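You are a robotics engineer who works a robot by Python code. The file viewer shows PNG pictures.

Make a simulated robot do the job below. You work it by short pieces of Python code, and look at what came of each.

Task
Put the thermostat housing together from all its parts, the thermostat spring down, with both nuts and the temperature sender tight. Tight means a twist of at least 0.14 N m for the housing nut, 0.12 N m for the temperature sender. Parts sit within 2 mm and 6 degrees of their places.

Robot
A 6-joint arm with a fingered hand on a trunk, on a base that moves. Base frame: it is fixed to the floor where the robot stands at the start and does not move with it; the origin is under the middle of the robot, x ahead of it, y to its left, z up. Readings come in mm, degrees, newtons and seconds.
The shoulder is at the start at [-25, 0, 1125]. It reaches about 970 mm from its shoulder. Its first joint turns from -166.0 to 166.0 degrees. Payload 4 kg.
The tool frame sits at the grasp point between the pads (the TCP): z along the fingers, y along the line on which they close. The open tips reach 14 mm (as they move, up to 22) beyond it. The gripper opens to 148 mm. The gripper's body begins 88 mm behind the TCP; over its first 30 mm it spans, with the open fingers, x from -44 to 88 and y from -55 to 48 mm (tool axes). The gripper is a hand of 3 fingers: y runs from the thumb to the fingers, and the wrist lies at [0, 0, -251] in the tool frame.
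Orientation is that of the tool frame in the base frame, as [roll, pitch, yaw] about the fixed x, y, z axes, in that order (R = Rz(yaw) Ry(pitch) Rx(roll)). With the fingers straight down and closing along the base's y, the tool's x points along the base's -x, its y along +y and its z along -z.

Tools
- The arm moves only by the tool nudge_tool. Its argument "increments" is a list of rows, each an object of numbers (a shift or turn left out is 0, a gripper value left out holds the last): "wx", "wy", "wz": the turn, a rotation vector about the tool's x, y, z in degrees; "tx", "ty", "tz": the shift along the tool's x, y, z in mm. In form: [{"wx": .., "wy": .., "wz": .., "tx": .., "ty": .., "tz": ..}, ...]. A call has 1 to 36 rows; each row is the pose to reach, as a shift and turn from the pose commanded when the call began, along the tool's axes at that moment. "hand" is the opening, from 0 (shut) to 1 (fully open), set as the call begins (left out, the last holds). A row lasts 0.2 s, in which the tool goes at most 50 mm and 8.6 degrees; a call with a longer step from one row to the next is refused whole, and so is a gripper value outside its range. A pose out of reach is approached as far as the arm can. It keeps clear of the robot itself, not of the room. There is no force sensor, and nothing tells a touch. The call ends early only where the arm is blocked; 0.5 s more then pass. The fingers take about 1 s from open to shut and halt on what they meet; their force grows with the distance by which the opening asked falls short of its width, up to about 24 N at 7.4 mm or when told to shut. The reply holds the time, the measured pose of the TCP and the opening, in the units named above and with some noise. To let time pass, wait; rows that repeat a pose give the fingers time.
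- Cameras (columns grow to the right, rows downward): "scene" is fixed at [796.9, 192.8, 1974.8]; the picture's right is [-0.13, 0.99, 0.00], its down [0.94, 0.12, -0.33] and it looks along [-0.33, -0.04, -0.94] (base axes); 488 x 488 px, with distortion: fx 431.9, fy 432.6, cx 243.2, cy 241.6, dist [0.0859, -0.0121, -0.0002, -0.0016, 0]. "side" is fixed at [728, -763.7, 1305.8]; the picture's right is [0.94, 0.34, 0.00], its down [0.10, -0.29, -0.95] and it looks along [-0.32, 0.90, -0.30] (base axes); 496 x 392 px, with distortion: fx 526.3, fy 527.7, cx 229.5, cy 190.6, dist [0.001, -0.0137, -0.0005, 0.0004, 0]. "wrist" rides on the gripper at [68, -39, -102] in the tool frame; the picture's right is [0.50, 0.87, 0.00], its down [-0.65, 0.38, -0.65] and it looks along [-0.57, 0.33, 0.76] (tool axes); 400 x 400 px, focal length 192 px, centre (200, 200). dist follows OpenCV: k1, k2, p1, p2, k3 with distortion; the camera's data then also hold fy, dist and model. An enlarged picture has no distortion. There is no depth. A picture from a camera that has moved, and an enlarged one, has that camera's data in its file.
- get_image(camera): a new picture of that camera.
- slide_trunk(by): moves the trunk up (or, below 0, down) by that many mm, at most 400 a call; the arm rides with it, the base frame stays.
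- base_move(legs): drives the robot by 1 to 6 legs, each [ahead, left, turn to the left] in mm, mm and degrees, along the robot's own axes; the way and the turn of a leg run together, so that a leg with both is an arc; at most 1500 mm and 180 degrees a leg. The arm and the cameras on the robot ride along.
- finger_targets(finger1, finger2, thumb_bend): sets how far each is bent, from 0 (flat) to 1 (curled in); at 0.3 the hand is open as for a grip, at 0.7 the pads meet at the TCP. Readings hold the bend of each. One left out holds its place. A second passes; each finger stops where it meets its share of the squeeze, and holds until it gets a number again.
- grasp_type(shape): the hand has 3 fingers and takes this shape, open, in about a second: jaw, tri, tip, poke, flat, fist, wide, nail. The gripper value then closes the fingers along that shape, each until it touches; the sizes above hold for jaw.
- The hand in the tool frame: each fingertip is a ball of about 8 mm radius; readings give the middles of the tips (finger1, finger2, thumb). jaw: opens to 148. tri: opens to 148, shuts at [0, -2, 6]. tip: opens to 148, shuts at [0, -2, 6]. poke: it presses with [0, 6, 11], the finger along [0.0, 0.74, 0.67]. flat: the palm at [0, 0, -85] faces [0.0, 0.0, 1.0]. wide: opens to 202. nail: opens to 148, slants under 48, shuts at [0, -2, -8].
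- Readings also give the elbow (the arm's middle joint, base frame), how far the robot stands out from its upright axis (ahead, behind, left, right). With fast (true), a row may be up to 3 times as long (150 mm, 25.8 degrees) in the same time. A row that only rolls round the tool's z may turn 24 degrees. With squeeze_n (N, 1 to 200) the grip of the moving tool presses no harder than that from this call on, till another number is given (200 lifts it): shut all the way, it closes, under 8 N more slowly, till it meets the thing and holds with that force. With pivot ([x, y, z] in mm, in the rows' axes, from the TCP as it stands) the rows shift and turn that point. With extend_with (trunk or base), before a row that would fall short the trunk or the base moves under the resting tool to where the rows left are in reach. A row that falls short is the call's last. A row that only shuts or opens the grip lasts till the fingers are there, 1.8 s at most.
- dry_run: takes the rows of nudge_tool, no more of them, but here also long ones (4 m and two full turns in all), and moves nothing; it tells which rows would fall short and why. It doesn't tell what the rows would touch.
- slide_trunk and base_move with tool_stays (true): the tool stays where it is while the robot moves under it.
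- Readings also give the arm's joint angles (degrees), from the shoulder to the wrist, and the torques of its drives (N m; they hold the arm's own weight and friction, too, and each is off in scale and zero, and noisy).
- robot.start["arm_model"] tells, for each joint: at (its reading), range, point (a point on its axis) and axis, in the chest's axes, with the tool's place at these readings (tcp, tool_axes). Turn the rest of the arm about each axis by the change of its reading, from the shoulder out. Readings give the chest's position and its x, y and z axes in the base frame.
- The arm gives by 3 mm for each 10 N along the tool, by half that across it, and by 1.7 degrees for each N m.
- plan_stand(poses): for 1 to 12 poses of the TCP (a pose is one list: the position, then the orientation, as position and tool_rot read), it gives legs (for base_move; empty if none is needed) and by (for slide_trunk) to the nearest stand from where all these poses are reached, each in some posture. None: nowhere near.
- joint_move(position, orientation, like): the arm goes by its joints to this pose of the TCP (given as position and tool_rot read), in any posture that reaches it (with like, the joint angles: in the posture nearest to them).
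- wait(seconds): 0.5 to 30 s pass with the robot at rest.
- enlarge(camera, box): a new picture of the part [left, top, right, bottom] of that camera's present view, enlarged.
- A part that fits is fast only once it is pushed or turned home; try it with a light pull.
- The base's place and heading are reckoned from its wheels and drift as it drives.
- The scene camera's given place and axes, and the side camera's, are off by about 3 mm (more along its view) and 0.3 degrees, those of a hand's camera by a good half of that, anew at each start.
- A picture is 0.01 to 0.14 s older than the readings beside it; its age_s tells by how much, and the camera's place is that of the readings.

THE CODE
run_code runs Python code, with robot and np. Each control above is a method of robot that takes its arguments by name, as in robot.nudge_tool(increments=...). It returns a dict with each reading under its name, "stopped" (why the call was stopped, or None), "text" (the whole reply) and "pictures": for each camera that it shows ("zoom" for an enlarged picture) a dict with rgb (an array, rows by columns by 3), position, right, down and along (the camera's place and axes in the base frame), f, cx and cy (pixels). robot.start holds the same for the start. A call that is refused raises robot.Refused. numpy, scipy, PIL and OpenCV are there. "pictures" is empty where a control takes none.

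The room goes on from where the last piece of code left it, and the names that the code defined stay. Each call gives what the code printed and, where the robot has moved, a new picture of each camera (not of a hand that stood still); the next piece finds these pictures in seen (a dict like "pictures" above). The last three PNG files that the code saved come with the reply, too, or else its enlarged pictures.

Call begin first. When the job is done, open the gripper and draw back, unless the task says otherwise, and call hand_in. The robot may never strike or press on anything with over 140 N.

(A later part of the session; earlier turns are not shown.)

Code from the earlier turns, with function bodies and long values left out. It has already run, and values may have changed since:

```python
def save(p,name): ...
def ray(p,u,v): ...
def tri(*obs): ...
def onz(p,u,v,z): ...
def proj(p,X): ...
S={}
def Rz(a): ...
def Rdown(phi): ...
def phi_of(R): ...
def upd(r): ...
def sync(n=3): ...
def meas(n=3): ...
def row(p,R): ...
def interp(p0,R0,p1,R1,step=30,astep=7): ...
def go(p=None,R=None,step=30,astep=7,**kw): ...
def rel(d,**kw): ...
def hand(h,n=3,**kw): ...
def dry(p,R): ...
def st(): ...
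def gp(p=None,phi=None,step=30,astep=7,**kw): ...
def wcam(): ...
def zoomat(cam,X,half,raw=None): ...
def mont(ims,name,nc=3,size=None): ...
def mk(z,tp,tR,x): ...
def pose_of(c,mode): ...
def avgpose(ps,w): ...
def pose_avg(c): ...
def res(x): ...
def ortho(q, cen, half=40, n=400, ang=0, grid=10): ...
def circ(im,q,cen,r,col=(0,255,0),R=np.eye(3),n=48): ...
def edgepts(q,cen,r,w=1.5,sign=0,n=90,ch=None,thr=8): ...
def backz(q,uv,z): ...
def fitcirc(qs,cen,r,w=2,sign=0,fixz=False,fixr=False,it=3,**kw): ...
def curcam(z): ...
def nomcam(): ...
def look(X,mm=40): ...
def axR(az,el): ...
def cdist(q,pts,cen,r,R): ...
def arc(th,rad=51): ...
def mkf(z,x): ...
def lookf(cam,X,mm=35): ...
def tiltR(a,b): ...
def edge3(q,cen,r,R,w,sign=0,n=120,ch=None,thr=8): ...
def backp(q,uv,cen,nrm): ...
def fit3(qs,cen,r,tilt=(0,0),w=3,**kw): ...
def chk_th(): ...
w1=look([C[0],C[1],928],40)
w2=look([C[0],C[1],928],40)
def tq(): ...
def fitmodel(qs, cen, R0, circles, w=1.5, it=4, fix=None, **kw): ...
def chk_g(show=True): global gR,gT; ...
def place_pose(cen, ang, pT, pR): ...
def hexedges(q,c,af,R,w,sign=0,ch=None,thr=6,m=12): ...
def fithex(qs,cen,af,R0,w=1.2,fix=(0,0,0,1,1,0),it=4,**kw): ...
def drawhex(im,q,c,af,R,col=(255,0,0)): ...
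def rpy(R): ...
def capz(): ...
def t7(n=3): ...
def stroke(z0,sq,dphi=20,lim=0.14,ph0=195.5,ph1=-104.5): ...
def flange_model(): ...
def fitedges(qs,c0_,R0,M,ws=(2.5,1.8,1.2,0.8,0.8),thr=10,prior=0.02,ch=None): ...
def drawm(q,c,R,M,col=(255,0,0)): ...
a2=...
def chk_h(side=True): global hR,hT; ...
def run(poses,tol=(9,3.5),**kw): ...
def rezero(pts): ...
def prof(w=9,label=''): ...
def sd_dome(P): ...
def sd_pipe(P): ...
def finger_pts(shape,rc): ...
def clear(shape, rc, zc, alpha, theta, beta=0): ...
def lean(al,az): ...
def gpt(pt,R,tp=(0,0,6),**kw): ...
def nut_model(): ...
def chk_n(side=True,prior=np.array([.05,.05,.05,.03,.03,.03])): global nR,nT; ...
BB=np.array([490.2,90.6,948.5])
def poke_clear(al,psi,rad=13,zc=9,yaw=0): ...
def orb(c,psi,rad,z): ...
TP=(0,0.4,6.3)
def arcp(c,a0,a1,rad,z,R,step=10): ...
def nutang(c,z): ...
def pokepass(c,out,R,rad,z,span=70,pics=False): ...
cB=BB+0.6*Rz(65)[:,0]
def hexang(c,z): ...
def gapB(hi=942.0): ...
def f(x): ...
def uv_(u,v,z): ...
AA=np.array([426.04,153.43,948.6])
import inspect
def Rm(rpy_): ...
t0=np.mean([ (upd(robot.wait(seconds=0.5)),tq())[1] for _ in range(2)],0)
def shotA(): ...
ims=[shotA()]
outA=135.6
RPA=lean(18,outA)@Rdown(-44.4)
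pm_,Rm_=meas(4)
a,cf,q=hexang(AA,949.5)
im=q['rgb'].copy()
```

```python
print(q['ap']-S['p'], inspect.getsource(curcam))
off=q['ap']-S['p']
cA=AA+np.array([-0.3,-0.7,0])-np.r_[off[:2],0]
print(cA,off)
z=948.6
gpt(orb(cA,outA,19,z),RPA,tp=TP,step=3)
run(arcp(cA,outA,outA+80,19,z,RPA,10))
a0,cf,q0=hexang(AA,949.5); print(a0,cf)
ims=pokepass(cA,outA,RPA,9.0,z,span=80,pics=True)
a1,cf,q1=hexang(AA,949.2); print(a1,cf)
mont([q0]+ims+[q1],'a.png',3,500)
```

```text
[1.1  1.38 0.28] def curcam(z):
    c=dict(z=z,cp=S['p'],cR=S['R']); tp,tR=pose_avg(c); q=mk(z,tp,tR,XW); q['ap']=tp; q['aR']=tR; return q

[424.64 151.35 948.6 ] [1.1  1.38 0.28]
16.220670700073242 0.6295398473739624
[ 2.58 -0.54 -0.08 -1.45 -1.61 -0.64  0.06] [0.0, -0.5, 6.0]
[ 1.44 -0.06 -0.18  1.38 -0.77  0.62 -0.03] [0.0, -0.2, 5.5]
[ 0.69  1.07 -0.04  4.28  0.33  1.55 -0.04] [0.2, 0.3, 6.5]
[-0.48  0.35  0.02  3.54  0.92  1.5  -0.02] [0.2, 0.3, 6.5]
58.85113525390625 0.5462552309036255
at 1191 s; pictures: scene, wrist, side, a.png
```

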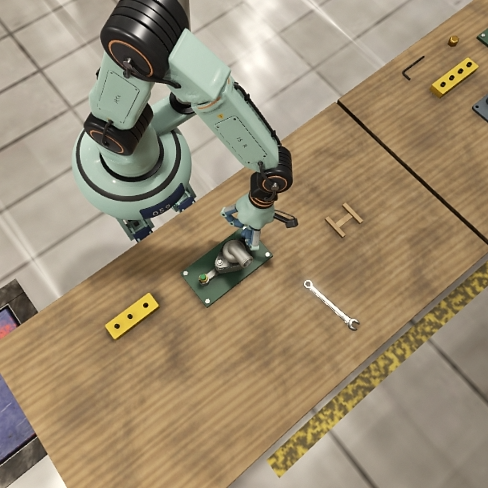

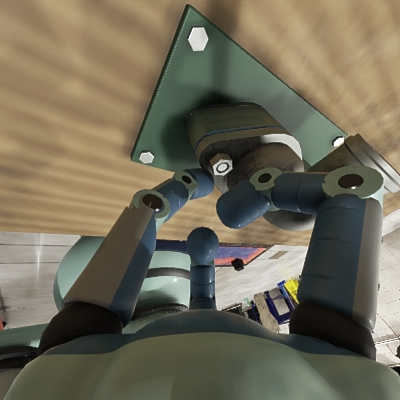

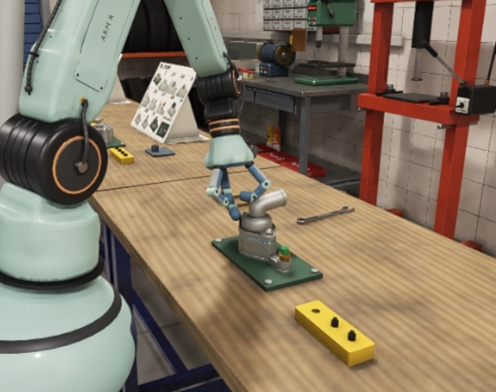

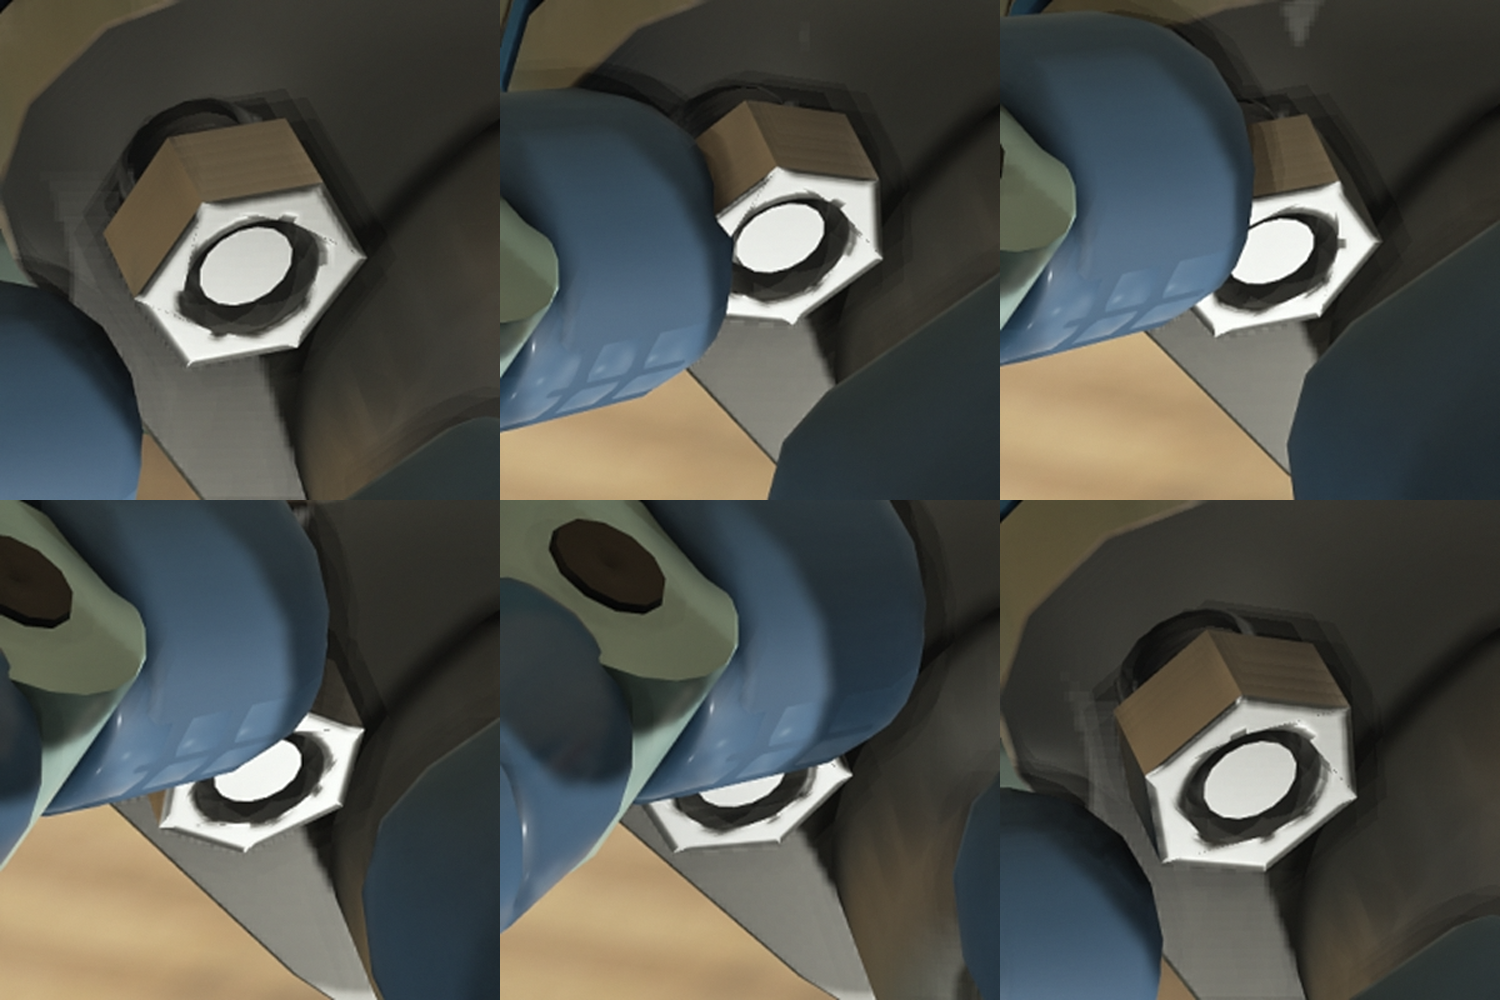

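```python
ims=[q1]; zt=949.0
for z in [948.3,948.0,947.7,947.5]:
    gpt(orb(cA,outA+80,19,z),RPA,tp=TP,step=3)
    pokepass(cA,outA,RPA,8.7,z,span=80)
    zt-=0.65
    a1,cf,q1=hexang(AA+[-0.3,-0.7,0],zt); print(z,zt,a1,cf); ims.append(q1)
mont(ims,'a.png',3,500)
```

```text
948.3 948.35 55.65871810913086 0.4901895523071289
948.0 947.7 59.339412689208984 0.3581656813621521
947.7 947.0500000000001 58.42011260986328 0.4676014482975006
947.5 946.4000000000001 45.563255310058594 0.7135981917381287
at 1238 s; pictures: scene, wrist, side, a.png
```

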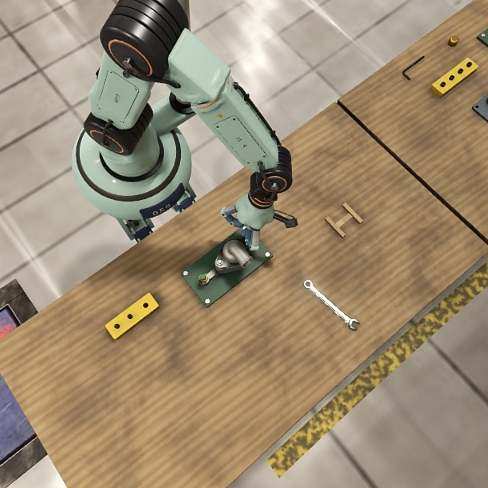

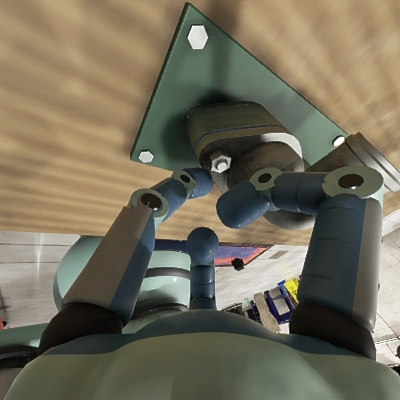

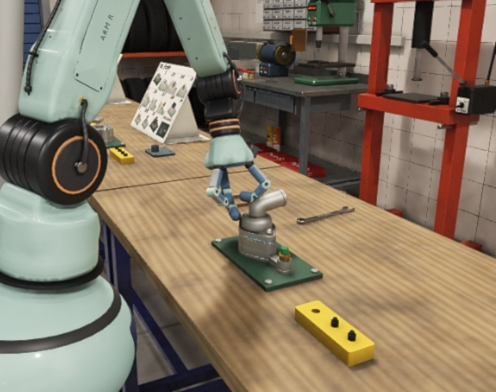

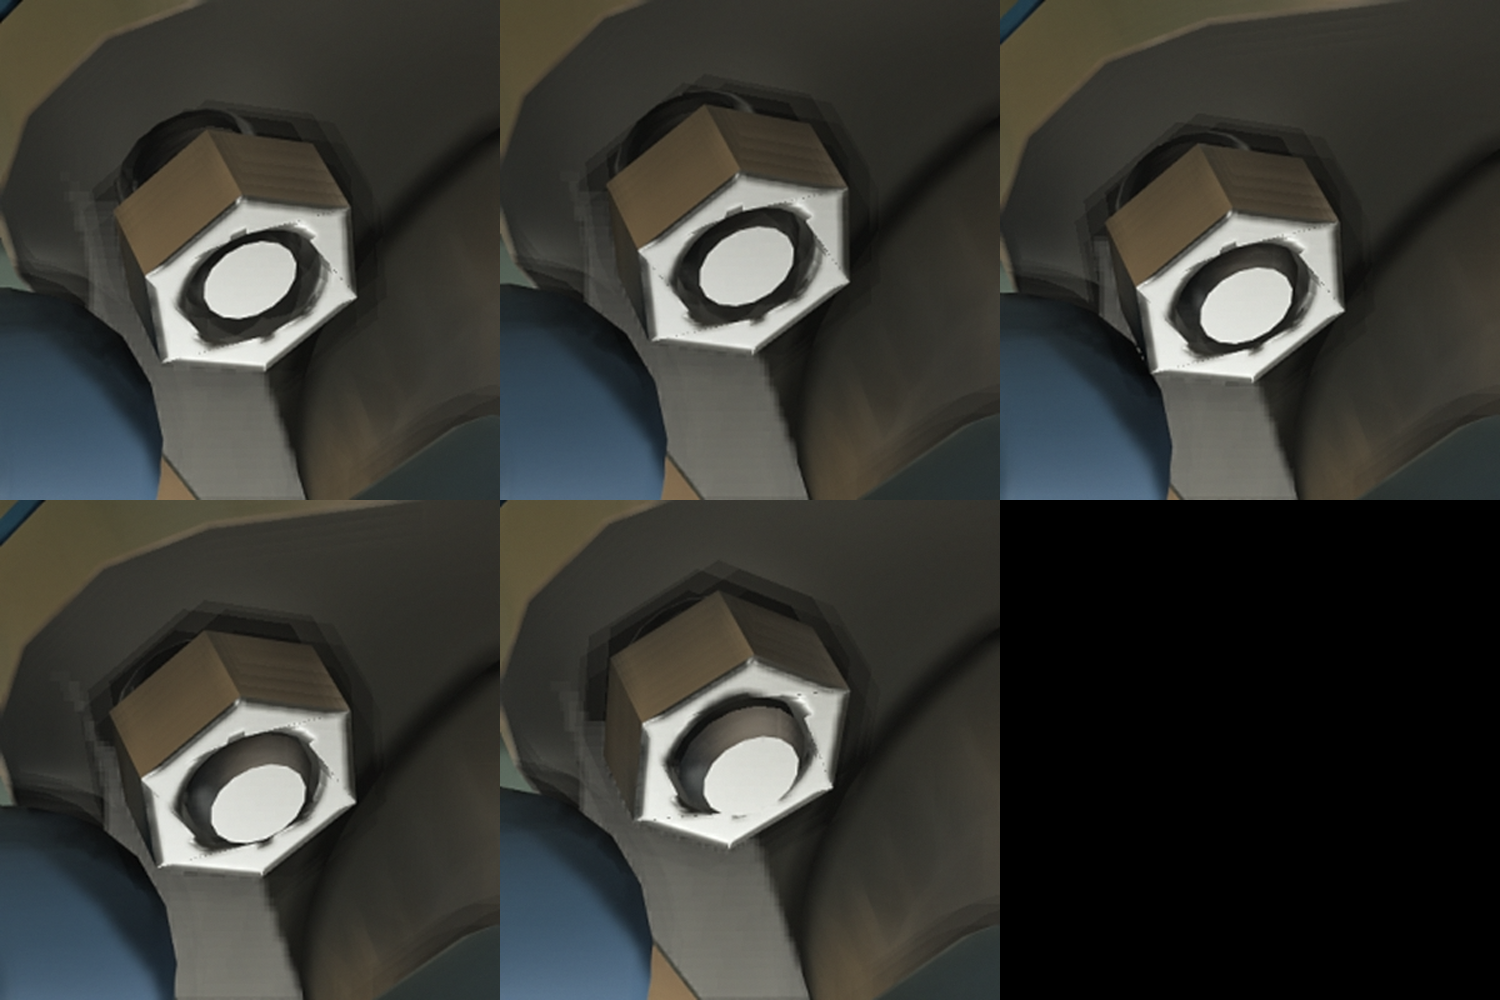

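```python
def pokepass2(c,out,R,rad,z,span=80):
    t0=tq(); T=[]
    gpt(orb(c,out+span,rad,z),R,tp=TP,step=2); T.append(tq()-t0)
    for k_ in range(4):
        run(arcp(c,out+span-span/2*k_,out+span-span/2*(k_+1),rad,z,R,7)); T.append(tq()-t0)
    gpt(orb(c,out-span,19,z+0.5),R,tp=TP,step=3); run(arcp(c,out-span,out+span,19,z+0.5,R,20))
    return np.array(T)
ims=[q1]
for z in [947.3,947.1,947.0]:
    T=pokepass2(cA,outA,RPA,8.3,z)
    zt-=0.6
    a1,cf,q1=hexang(AA+[-0.3,-0.7,0],zt); print(z,zt,a1,cf,'\n',np.round(T[:,[0,1,3,4,5]],1)); ims.append(q1)
mont(ims,'a.png',2,500)
```

```text
947.3 945.8000000000001 59.339515686035156 0.4768288731575012 
 [[ 1.  -0.6 -2.9 -0.9 -1.1]
 [ 1.8  0.3 -0.8 -0.7 -0.3]
 [ 2.6  1.8  3.1 -0.3  1.2]
 [ 0.4  1.9  5.4  1.   2.2]
 [ 0.7  2.1  5.2  1.   2. ]]
947.1 945.2 54.73067092895508 0.5972265005111694 
 [[ 1.3 -1.5 -3.8 -1.5 -1.4]
 [ 1.9 -0.9 -1.9 -1.2 -0.6]
 [ 2.4  0.5  1.3 -0.8  0.7]
 [ 0.8  0.6  3.3  0.3  1.5]
 [-0.3  0.2  3.8  0.9  1.6]]
947.0 944.6 54.5637092590332 0.5140666365623474 
 [[ 0.9 -0.2 -1.5 -0.6 -0.7]
 [ 2.1 -0.2 -0.8 -1.  -0.4]
 [ 2.3  1.2  2.6 -0.4  1. ]
 [ 0.8  1.4  4.9  0.8  1.8]
 [-0.1  1.3  5.8  1.4  2.2]]
at 1271 s; pictures: scene, wrist, side, a.png
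```

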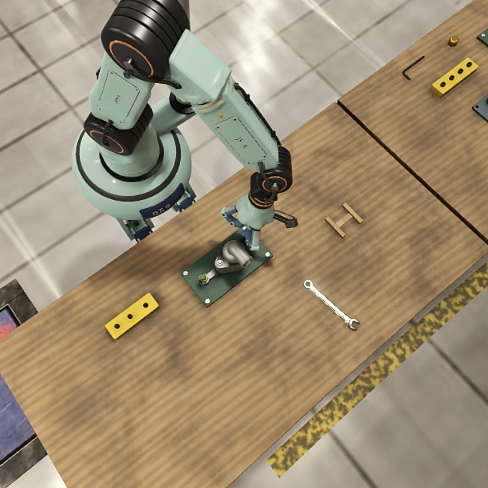

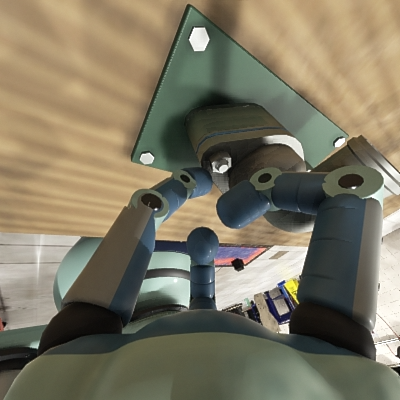

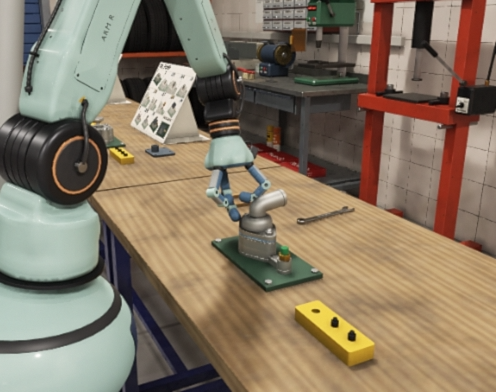

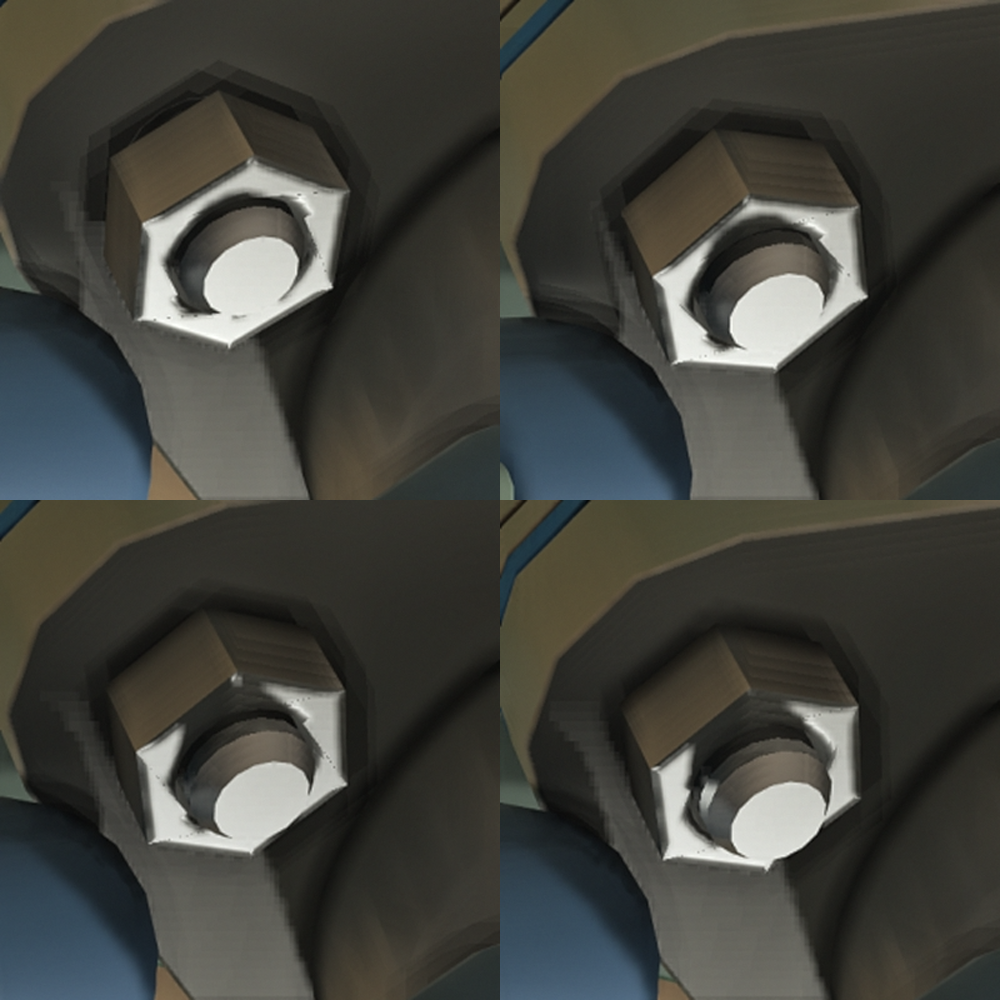

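```python
ims=[q1]
for z in [947.0,946.9,946.9]:
    T=pokepass2(cA,outA,RPA,8.3,z)
    zt=944.3
    a1,cf,q1=hexang(AA+[-0.3,-0.7,0],zt); print(z,zt,a1,cf,'\n',np.round(T[:,[0,1,3,4,5]],1)); ims.append(q1)
    if np.abs(T[:,5]).max()>3.5: break
mont(ims,'a.png',2,500)
```

```text
947.0 944.3 13.433148384094238 0.553520679473877 
 [[ 2.8  1.2 -0.6 -1.2 -0.3]
 [ 2.1  0.8 -1.1 -1.  -0.6]
 [ 2.6  0.5 -0.2 -1.1 -0.1]
 [ 1.1  2.3  4.3  0.5  1.4]
 [ 1.1  2.3  5.1  0.7  1.8]]
946.9 944.3 5.076826572418213 0.5324563980102539 
 [[ 2.3  0.4 -0.5 -0.9 -0.3]
 [ 2.  -0.1 -0.7 -0.9 -0.4]
 [ 2.6  1.3  2.8 -0.2  0.9]
 [ 1.8  1.4  3.3  0.1  1.2]
 [ 0.5  1.7  5.4  1.   1.9]]
946.9 944.3 26.979585647583008 0.5617244839668274 
 [[ 2.   0.2 -2.8 -1.1 -1. ]
 [ 2.2 -0.1 -2.1 -1.2 -0.8]
 [ 2.8  0.4 -1.3 -1.2 -0.4]
 [ 1.2  1.9  4.1  0.5  1.6]
 [ 1.7  2.6  5.7  0.7  2.1]]
at 1304 s; pictures: scene, wrist, side, a.png
```

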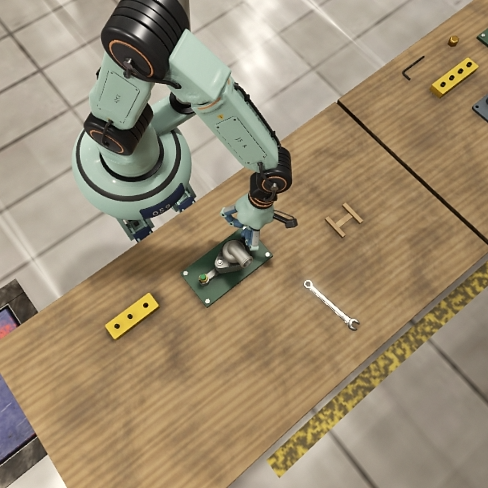

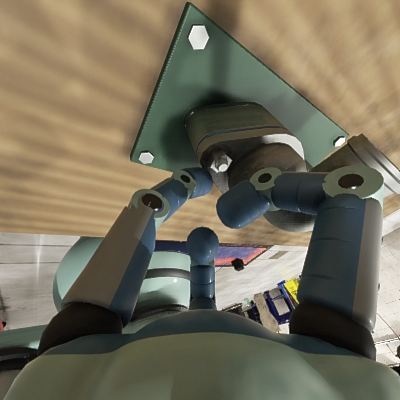

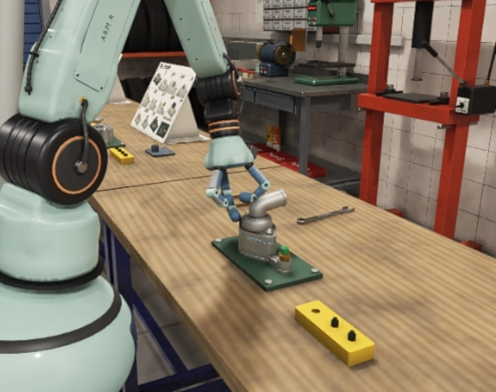

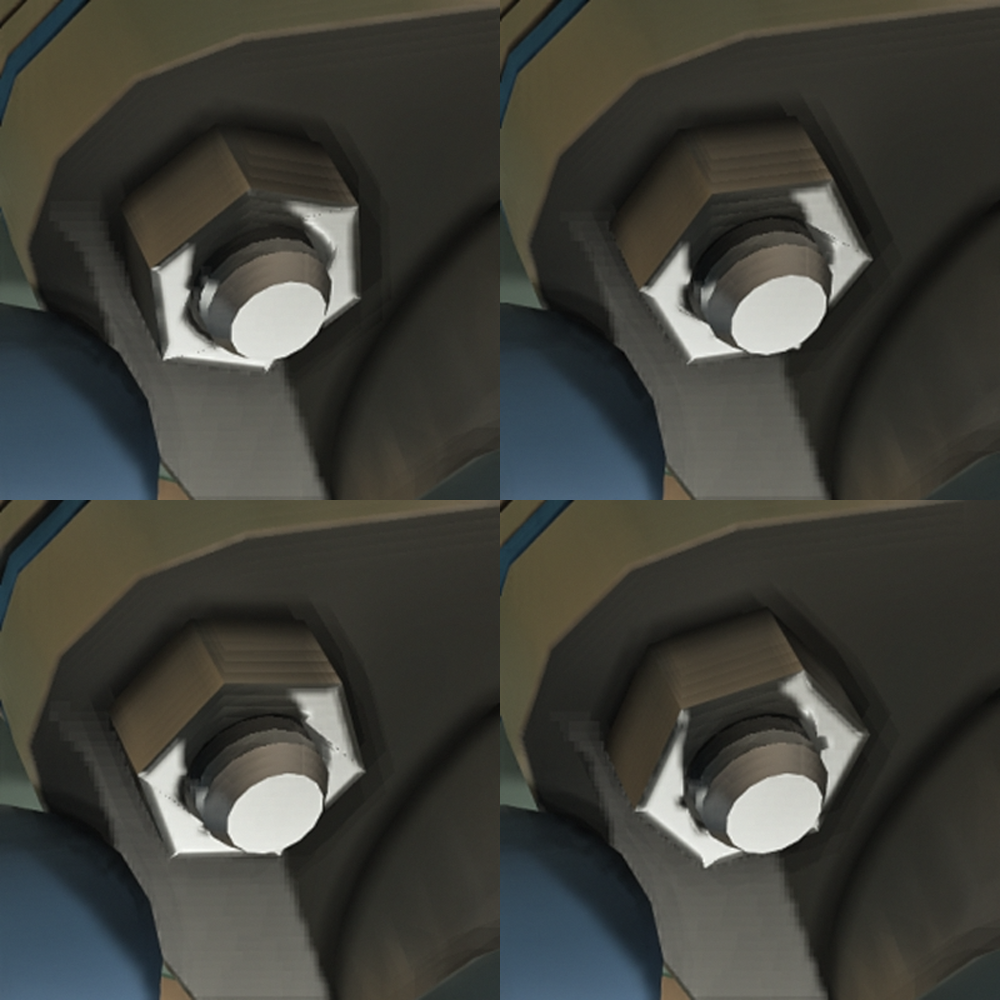

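```python
gpt(orb(cA,outA+60,26,960),RPA,tp=TP,step=4)
gpt(orb(cA,outA+20,40,1030),RPA,tp=TP,step=15)
S['phi']=-44.4
gp([420,230,1040],-44.4,step=25)
upd(robot.grasp_type(shape='nail'))
qs_=lookf('scene',[565,372,885],120); qd_=lookf('side',[565,372,885],130)
mont([qs_,qd_],'a.png',2,700)
st()
```

```text
pos [ 420.4  231.9 1039.8] err [ 0.4  1.9 -0.2] rerr [-0.07  0.35  0.1 ] phi -44.3 open 147.4 tips [[69.5, 39.9, 7.1], [-69.5, 39.6, 6.7], [-0.7, -81.1, 7.1]] q [-21.5, 9.5, 0.0, 111.5, -3.2, 52.1, 112.0]
at 1312 s; pictures: scene, wrist, side, a.png
```

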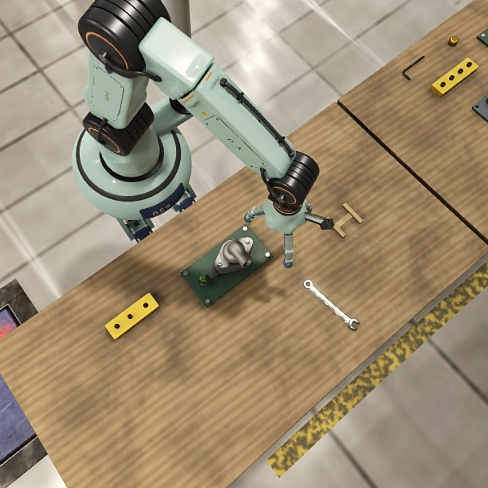

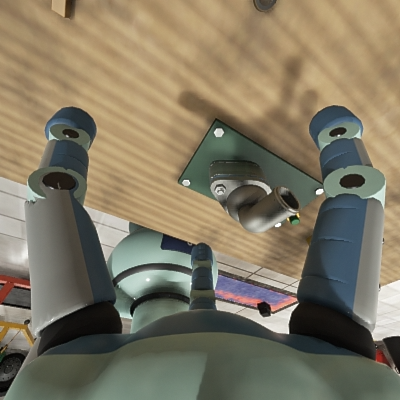

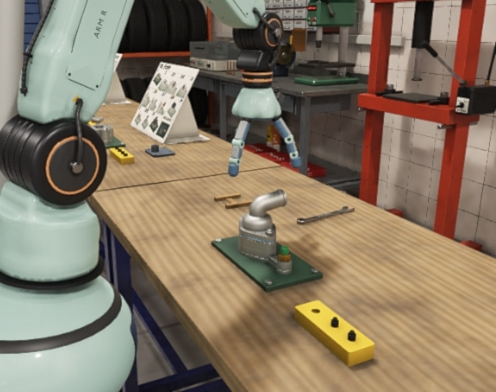

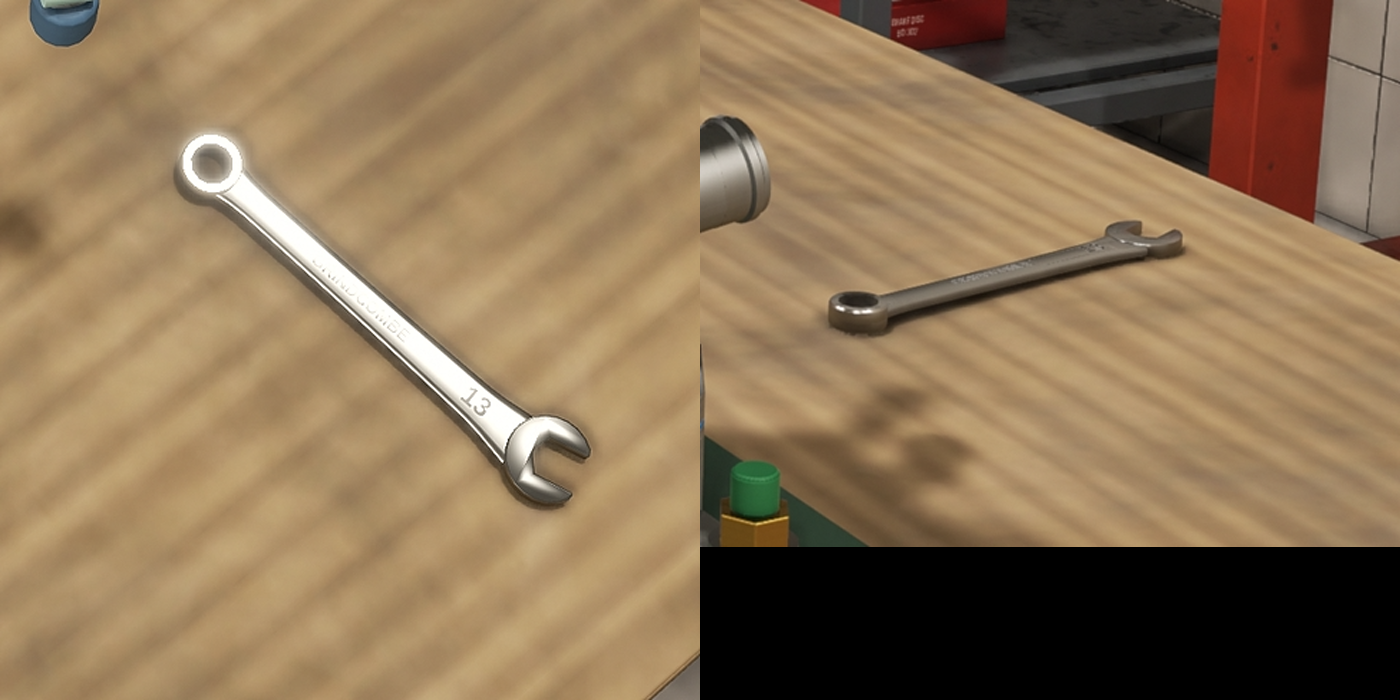

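```python
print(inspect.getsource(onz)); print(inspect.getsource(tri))
s=qs_['rgb'].shape[1]/700
ringW=onz(qs_,(211*s,162*s),887); openW=onz(qs_,(556*s,467*s),885)
print(ringW,openW,np.linalg.norm(ringW-openW),np.degrees(np.arctan2(*(openW-ringW)[1::-1])))
a1=lookf('scene',ringW,30); a2=lookf('scene',openW,30); b1=lookf('side',ringW,30); b2=lookf('side',openW,30)
W0pics=[qs_,qd_,a1,a2,b1,b2]
mont([a1,a2,b1,b2],'a.png',2,600)
```

```text
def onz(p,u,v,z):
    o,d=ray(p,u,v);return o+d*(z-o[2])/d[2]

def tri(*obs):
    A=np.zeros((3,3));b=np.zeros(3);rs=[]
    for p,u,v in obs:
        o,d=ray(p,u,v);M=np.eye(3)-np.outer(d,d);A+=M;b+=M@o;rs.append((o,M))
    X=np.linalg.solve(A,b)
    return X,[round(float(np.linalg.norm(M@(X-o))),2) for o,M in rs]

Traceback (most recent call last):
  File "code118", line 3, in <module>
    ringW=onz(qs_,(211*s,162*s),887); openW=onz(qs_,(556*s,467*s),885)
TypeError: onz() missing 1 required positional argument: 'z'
at 1312 s; pictures: none, as the robot has not moved
```

```python
ringW=onz(qs_,211*s,162*s,887); openW=onz(qs_,556*s,467*s,885)
print(ringW,openW,np.linalg.norm(ringW-openW),np.degrees(np.arctan2(*(openW-ringW)[1::-1])))
a1=lookf('scene',ringW,30); a2=lookf('scene',openW,30); b1=lookf('side',ringW,30); b2=lookf('side',openW,30)
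W0pics=[qs_,qd_,a1,a2,b1,b2]
mont([a1,a2,b1,b2],'a.png',2,600)
```

```text
[503.15 318.63 887.  ] [594.42 441.59 885.  ] 153.1440481472947 53.415498202303795
at 1312 s; pictures: a.png
```

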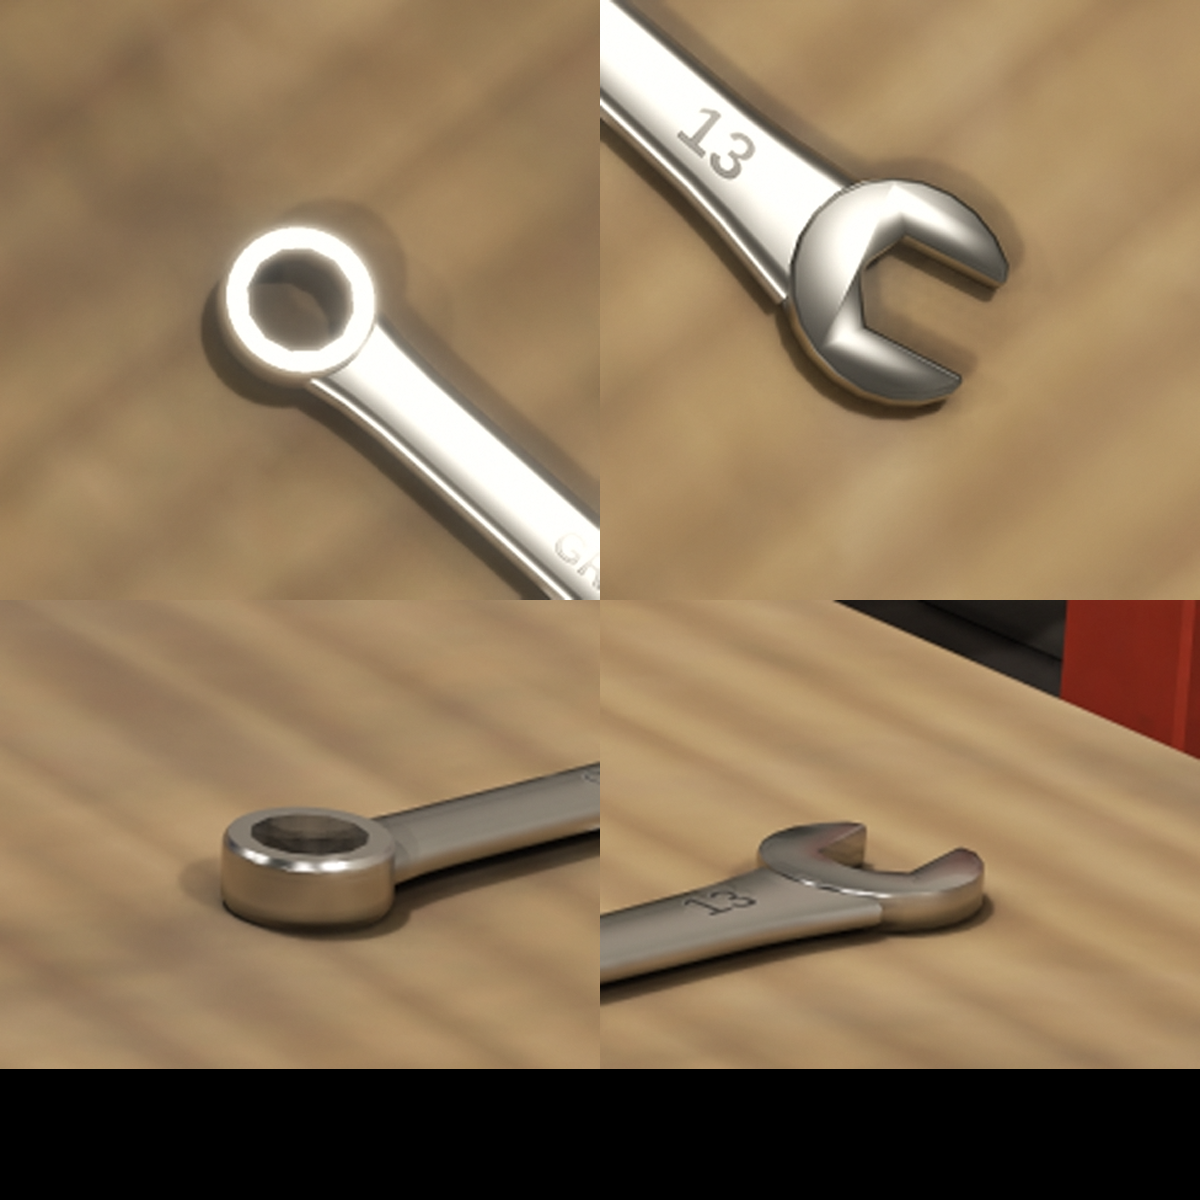

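```python
W0=dict(ring=ringW.copy(),open=openW.copy())
u=(openW-ringW)*[1,1,0]; u/=np.linalg.norm(u); angW=np.degrees(np.arctan2(u[1],u[0]))
hand(0.22,n=8,squeeze_n=200)
G=openW-80*u
gp([G[0],G[1],1000],angW-90,step=25)
gp([G[0],G[1],930],angW-90,step=20)
st()
w1=look(openW,30); w2=look(np.r_[G[:2],884],45); w3=look(ringW,25)
mont([w1,ortho(w1,np.r_[openW[:2],884.5],24,400,angW,5),ortho(w2,np.r_[G[:2],884.5],40,400,angW,10),w3],'a.png',2,700)
```

```text
pos [549.3 378.  928.9] err [ 2.56  0.65 -1.1 ] rerr [-0.2   0.4  -0.32] phi -36.9 open 31.3 tips [[20.5, 11.3, -7.8], [-21.0, 12.0, -7.9], [0.1, -23.2, -8.4]] q [-15.9, 43.8, 0.0, 70.7, -2.1, 58.5, 98.1]
Traceback (most recent call last):
  File "code120", line 8, in <module>
    w1=look(openW,30); w2=look(np.r_[G[:2],884],45); w3=look(ringW,25)
  File "code16", line 8, in look
    return curcam(zoomat('wrist',X,half,w))
                  ~~~~~~^^^^^^^^^^^^^^^^^^
  File "code11", line 25, in zoomat
    u,v=proj(p,X); hy=half*H/W
        ~~~~^^^^^
  File "code4", line 19, in proj
    return np.stack([p['cx']+p['f']*(X@np.array(p['right']))/z,p['cy']+p['f']*(X@np.array(p['down']))/z],-1)
                     ~^^^^^^
KeyError: 'cx'
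at 1319 s; pictures: scene, wrist, side
```

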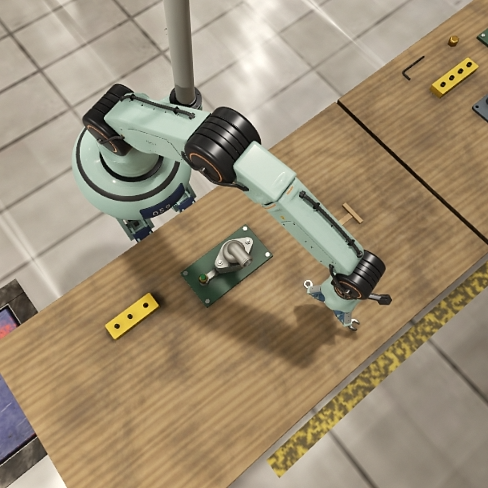

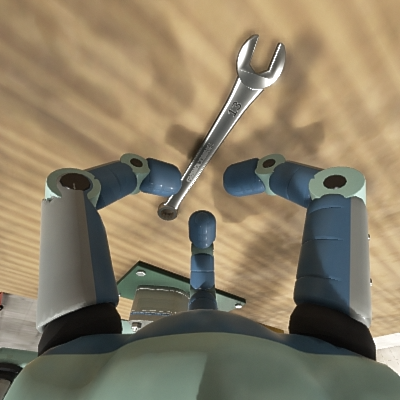

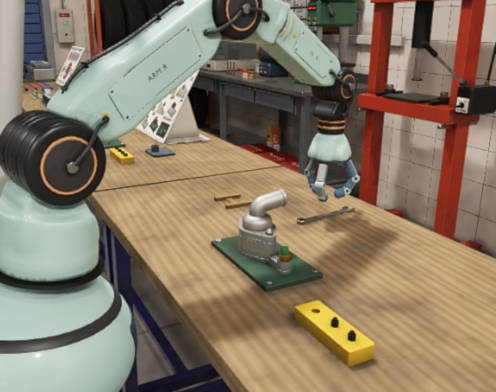

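```python
import types
# list the globals that the helpers use
used=set()
def names(co):
    s_=set(co.co_names)
    for c_ in co.co_consts:
        if isinstance(c_,types.CodeType): s_|=names(c_)
    return s_
for k_,v_ in list(globals().items()):
    if isinstance(v_,types.FunctionType) and v_.__code__.co_filename.startswith('code'):
        used|={n_ for n_ in names(v_.__code__) if n_ in globals() and not callable(globals()[n_]) and not isinstance(globals()[n_],types.ModuleType)}
print(sorted(used))
```

```text
['AA', 'BB', 'BP', 'BQ', 'C0', 'CAL', 'FM', 'GM', 'LINK', 'NM', 'P2', 'PIPE', 'Pv', 'S', 'T', 'TP', 'U', 'V', 'W0', 'XF', 'XW', 'c0', 'gR', 'gT', 'hR', 'hT', 'hz', 'nR', 'nT', 'obs', 'off', 'r_', 'robot', 'shape', 'thT', 'x']
at 1319 s; pictures: none, as the robot has not moved
```

```python
WR0=dict(ring=ringW.copy(),open=openW.copy(),ang=angW)
W0=dict(robot.start['pictures']['wrist'])
for k_,v_ in list(globals().items()):
    if isinstance(v_,types.FunctionType) and v_.__code__.co_filename.startswith('code'):
        n_=names(v_.__code__)&{'off','T','W0'}
        if n_ and k_ not in('names',): print(k_,n_,end='; ')
w1=look(openW,26); w2=look(np.r_[G[:2],884],45); w3=look(ringW,25)
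mont([w1,ortho(w1,np.r_[openW[:2],884.5],24,400,angW,5),ortho(w2,np.r_[G[:2],884.5],40,400,angW,10),w3],'a.png',2,700)
```

```text
row {'T'}; interp {'T'}; run {'T'}; st {'T'}; gp {'T'}; mk {'T'}; pose_of {'T'}; nomcam {'W0'}; arc {'off'}; chk_th {'T'}; chk_g {'T'}; fitedges {'T'}; drawm {'T'}; chk_h {'T'}; rezero {'T'}; clear {'T'}; chk_n {'T'}; poke_clear {'T'};
at 1319 s; pictures: a.png
```

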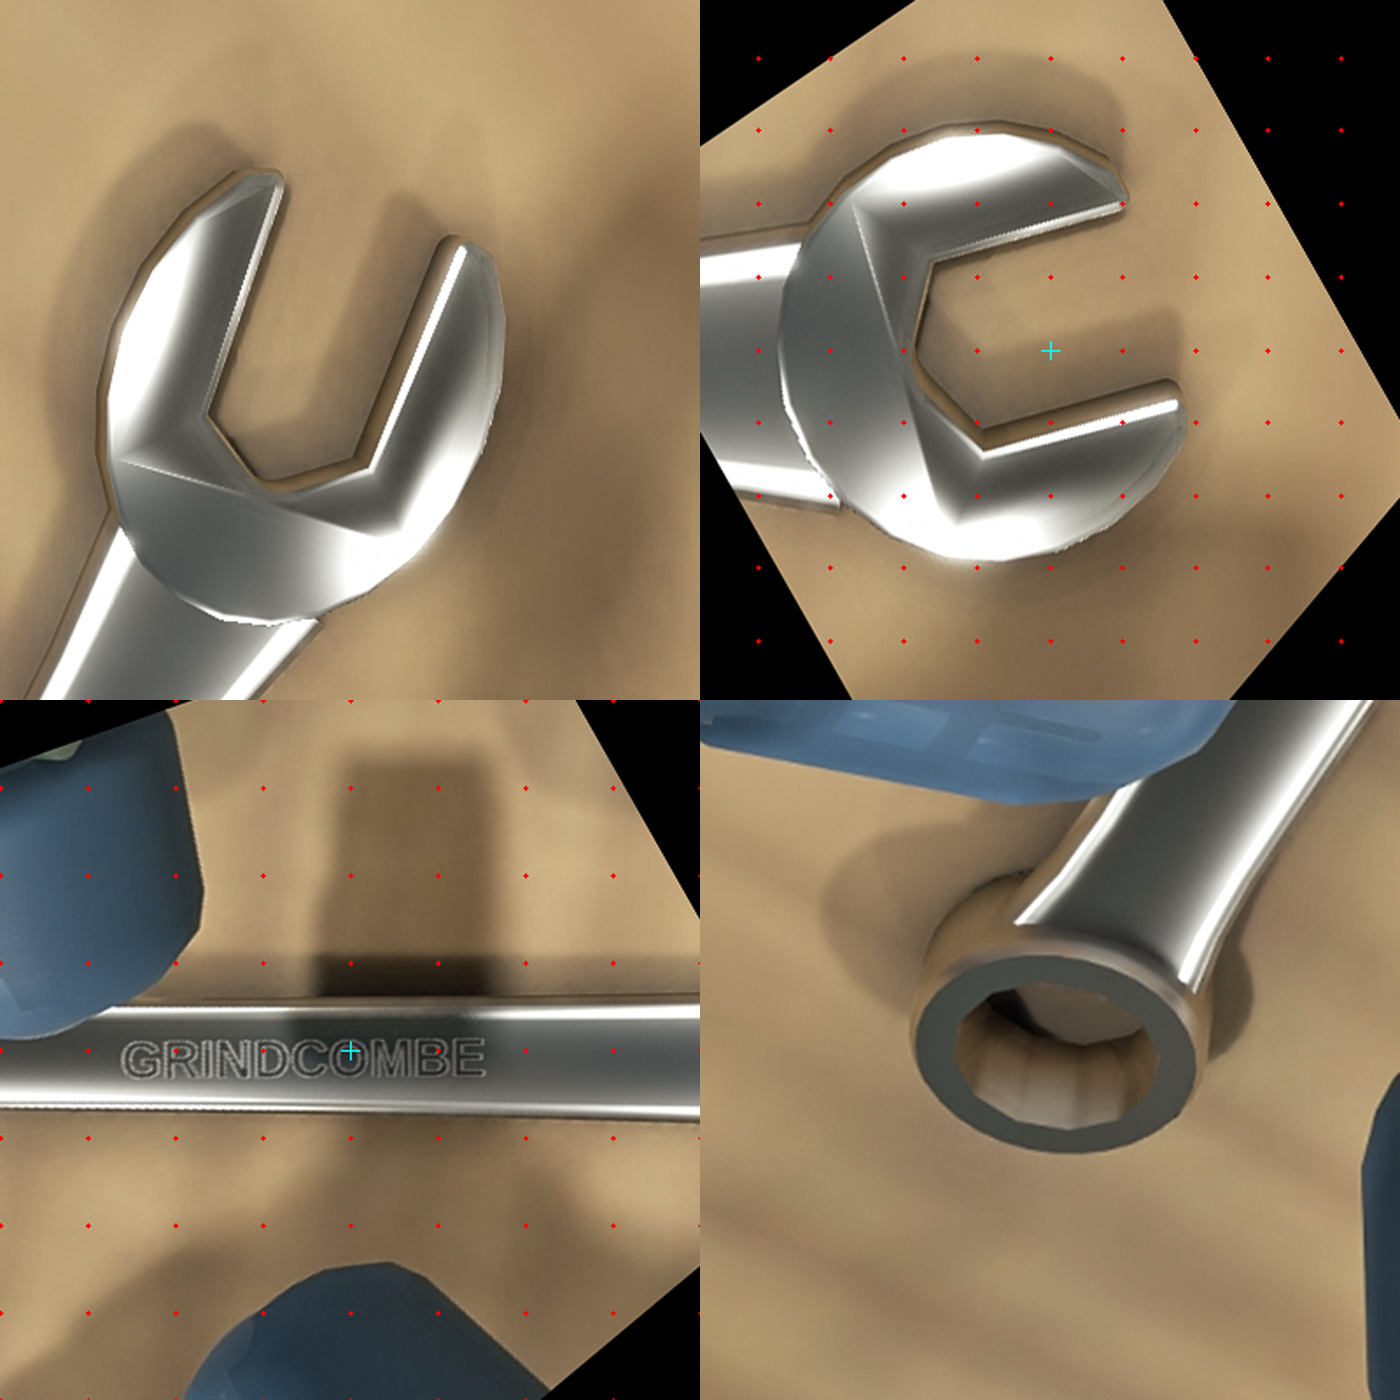

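```python
v_=np.cross([0,0,1],u)
hand(0.27,n=6)
gp(np.r_[(G+v_*45+u*10)[:2],935],angW-90,step=20); w4=look(openW,26)
gp(np.r_[(G-u*45+v_*20)[:2],925],angW-90,step=20); w5=look(openW,26)
G=openW-76*u
gp(np.r_[(G+v_*5)[:2],905],angW-90,step=20); w6=look(openW,26); w7=look(np.r_[G[:2],884],35)
mont([ortho(w_,np.r_[openW[:2],884.5],24,400,angW,5) for w_ in (w4,w5,w6)]+[ortho(w7,np.r_[G[:2],884],30,400,angW,5)],'a.png',2,700)
print([w_['position'] for w_ in (w1,w4,w5,w6)], w6['ap']-S['p'])
```

```text
[array([ 556.96,  457.02, 1030.55]), array([ 525.08,  491.39, 1036.16]), array([ 513.18,  433.14, 1026.97]), array([ 554.8 ,  463.94, 1006.87])] [0.2  0.47 0.31]
at 1324 s; pictures: scene, wrist, side, a.png
```

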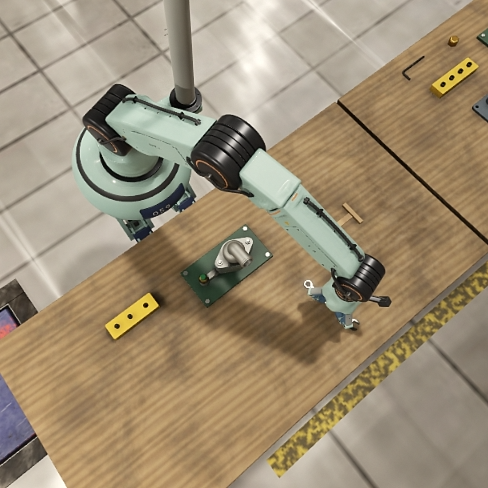

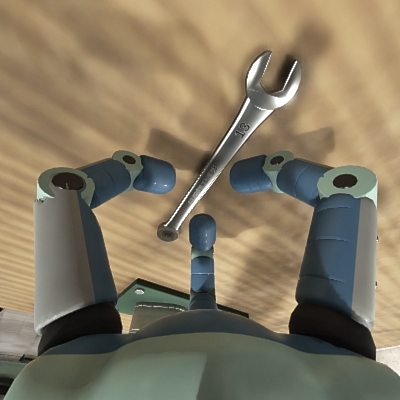

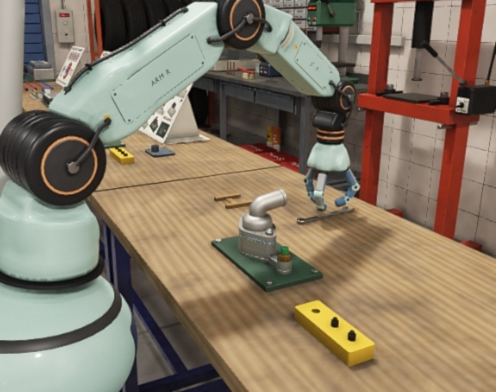

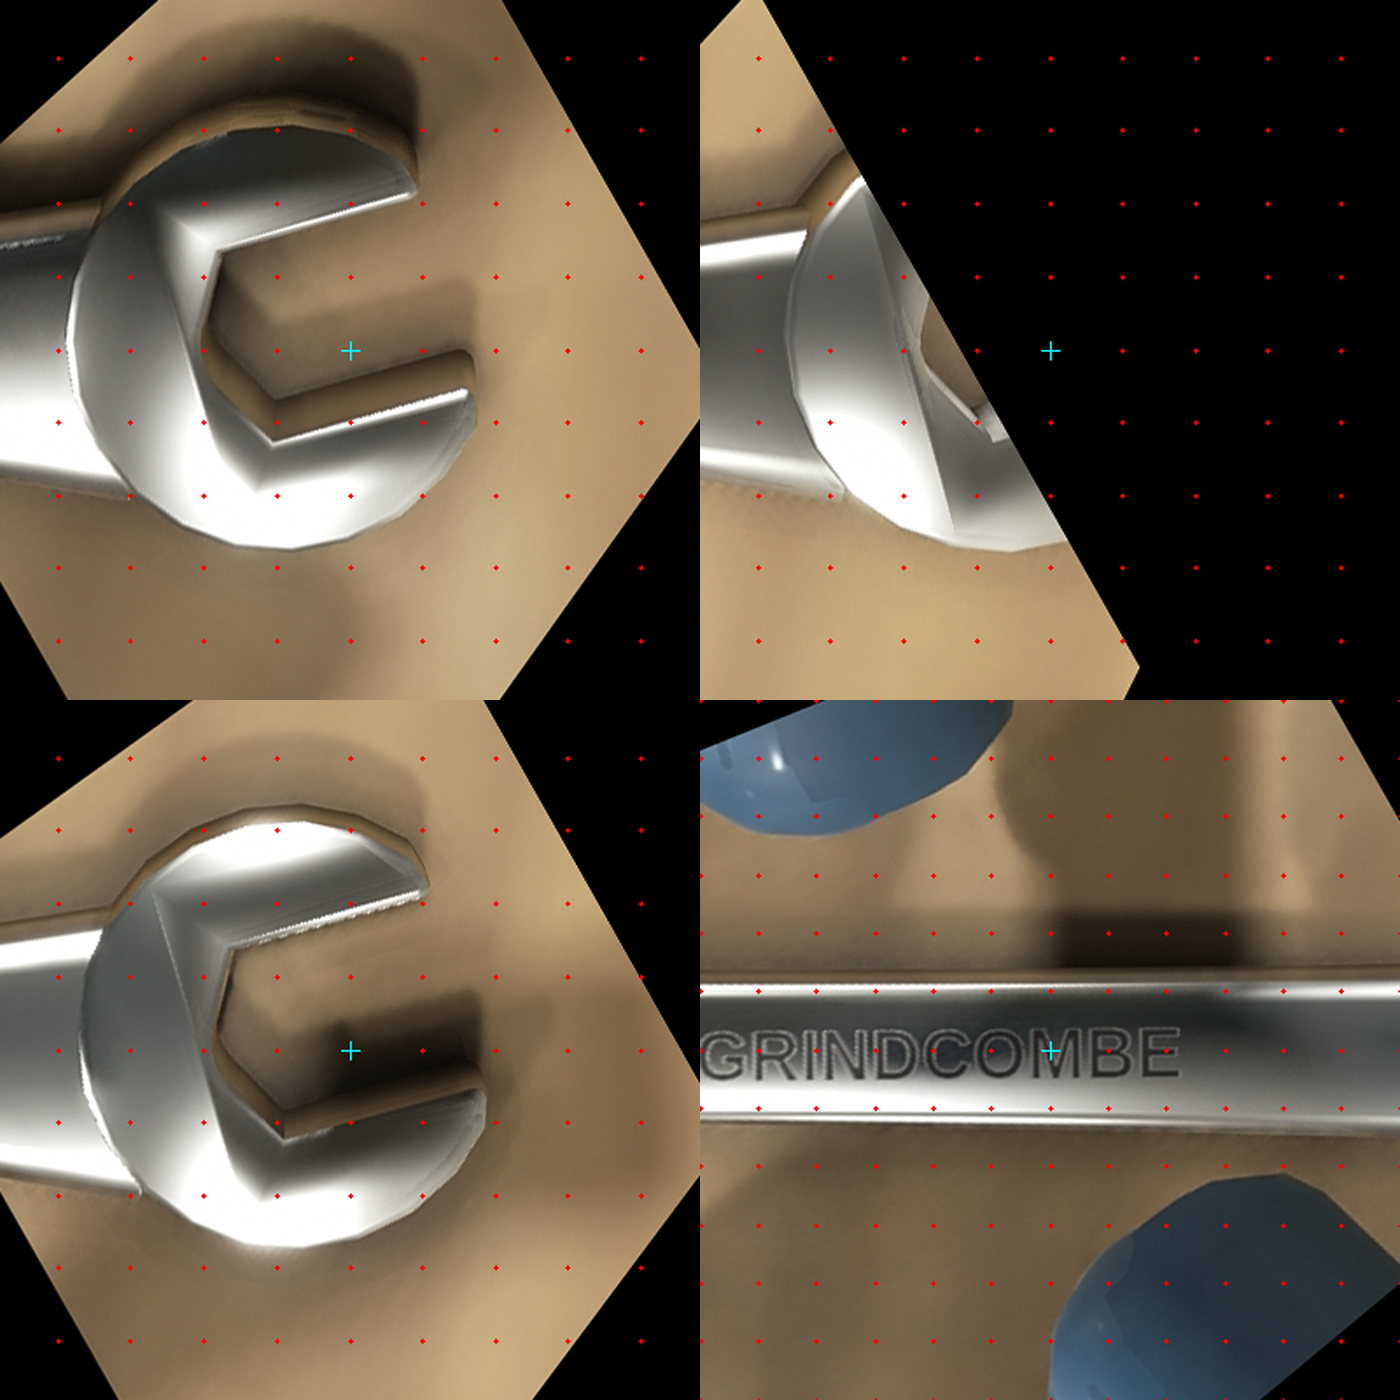

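```python
gp(np.r_[(G+v_*4.6)[:2]-[0.2,0.4],886],angW-90,step=8)
rel([0,0,-2],step=1)
t0=np.mean([ (upd(robot.wait(seconds=0.5)),tq())[1] for _ in range(2)],0)
for k in range(9):
    rel([0,0,-0.7],step=1); dt=tq()-t0
    print(k,round(S['p'][2],1),S['pm'],np.round(dt,2),S['r']['fingertips'])
    if dt[1]+dt[3]>2.5: print('contact'); break
w8=look(np.r_[G[:2],882],40); s8=lookf('side',np.r_[G[:2],888],45)
mont([w8,s8],'a.png',2,700)
```

```text
0 883.3 [545.7 383.5 885.7] [ 0.04  2.46 -0.32  0.53  0.05  0.02 -0.  ] [[24.0, 13.7, -7.9], [-24.3, 13.5, -8.8], [1.1, -27.7, -8.4]]
contact
at 1328 s; pictures: scene, wrist, side, a.png
```

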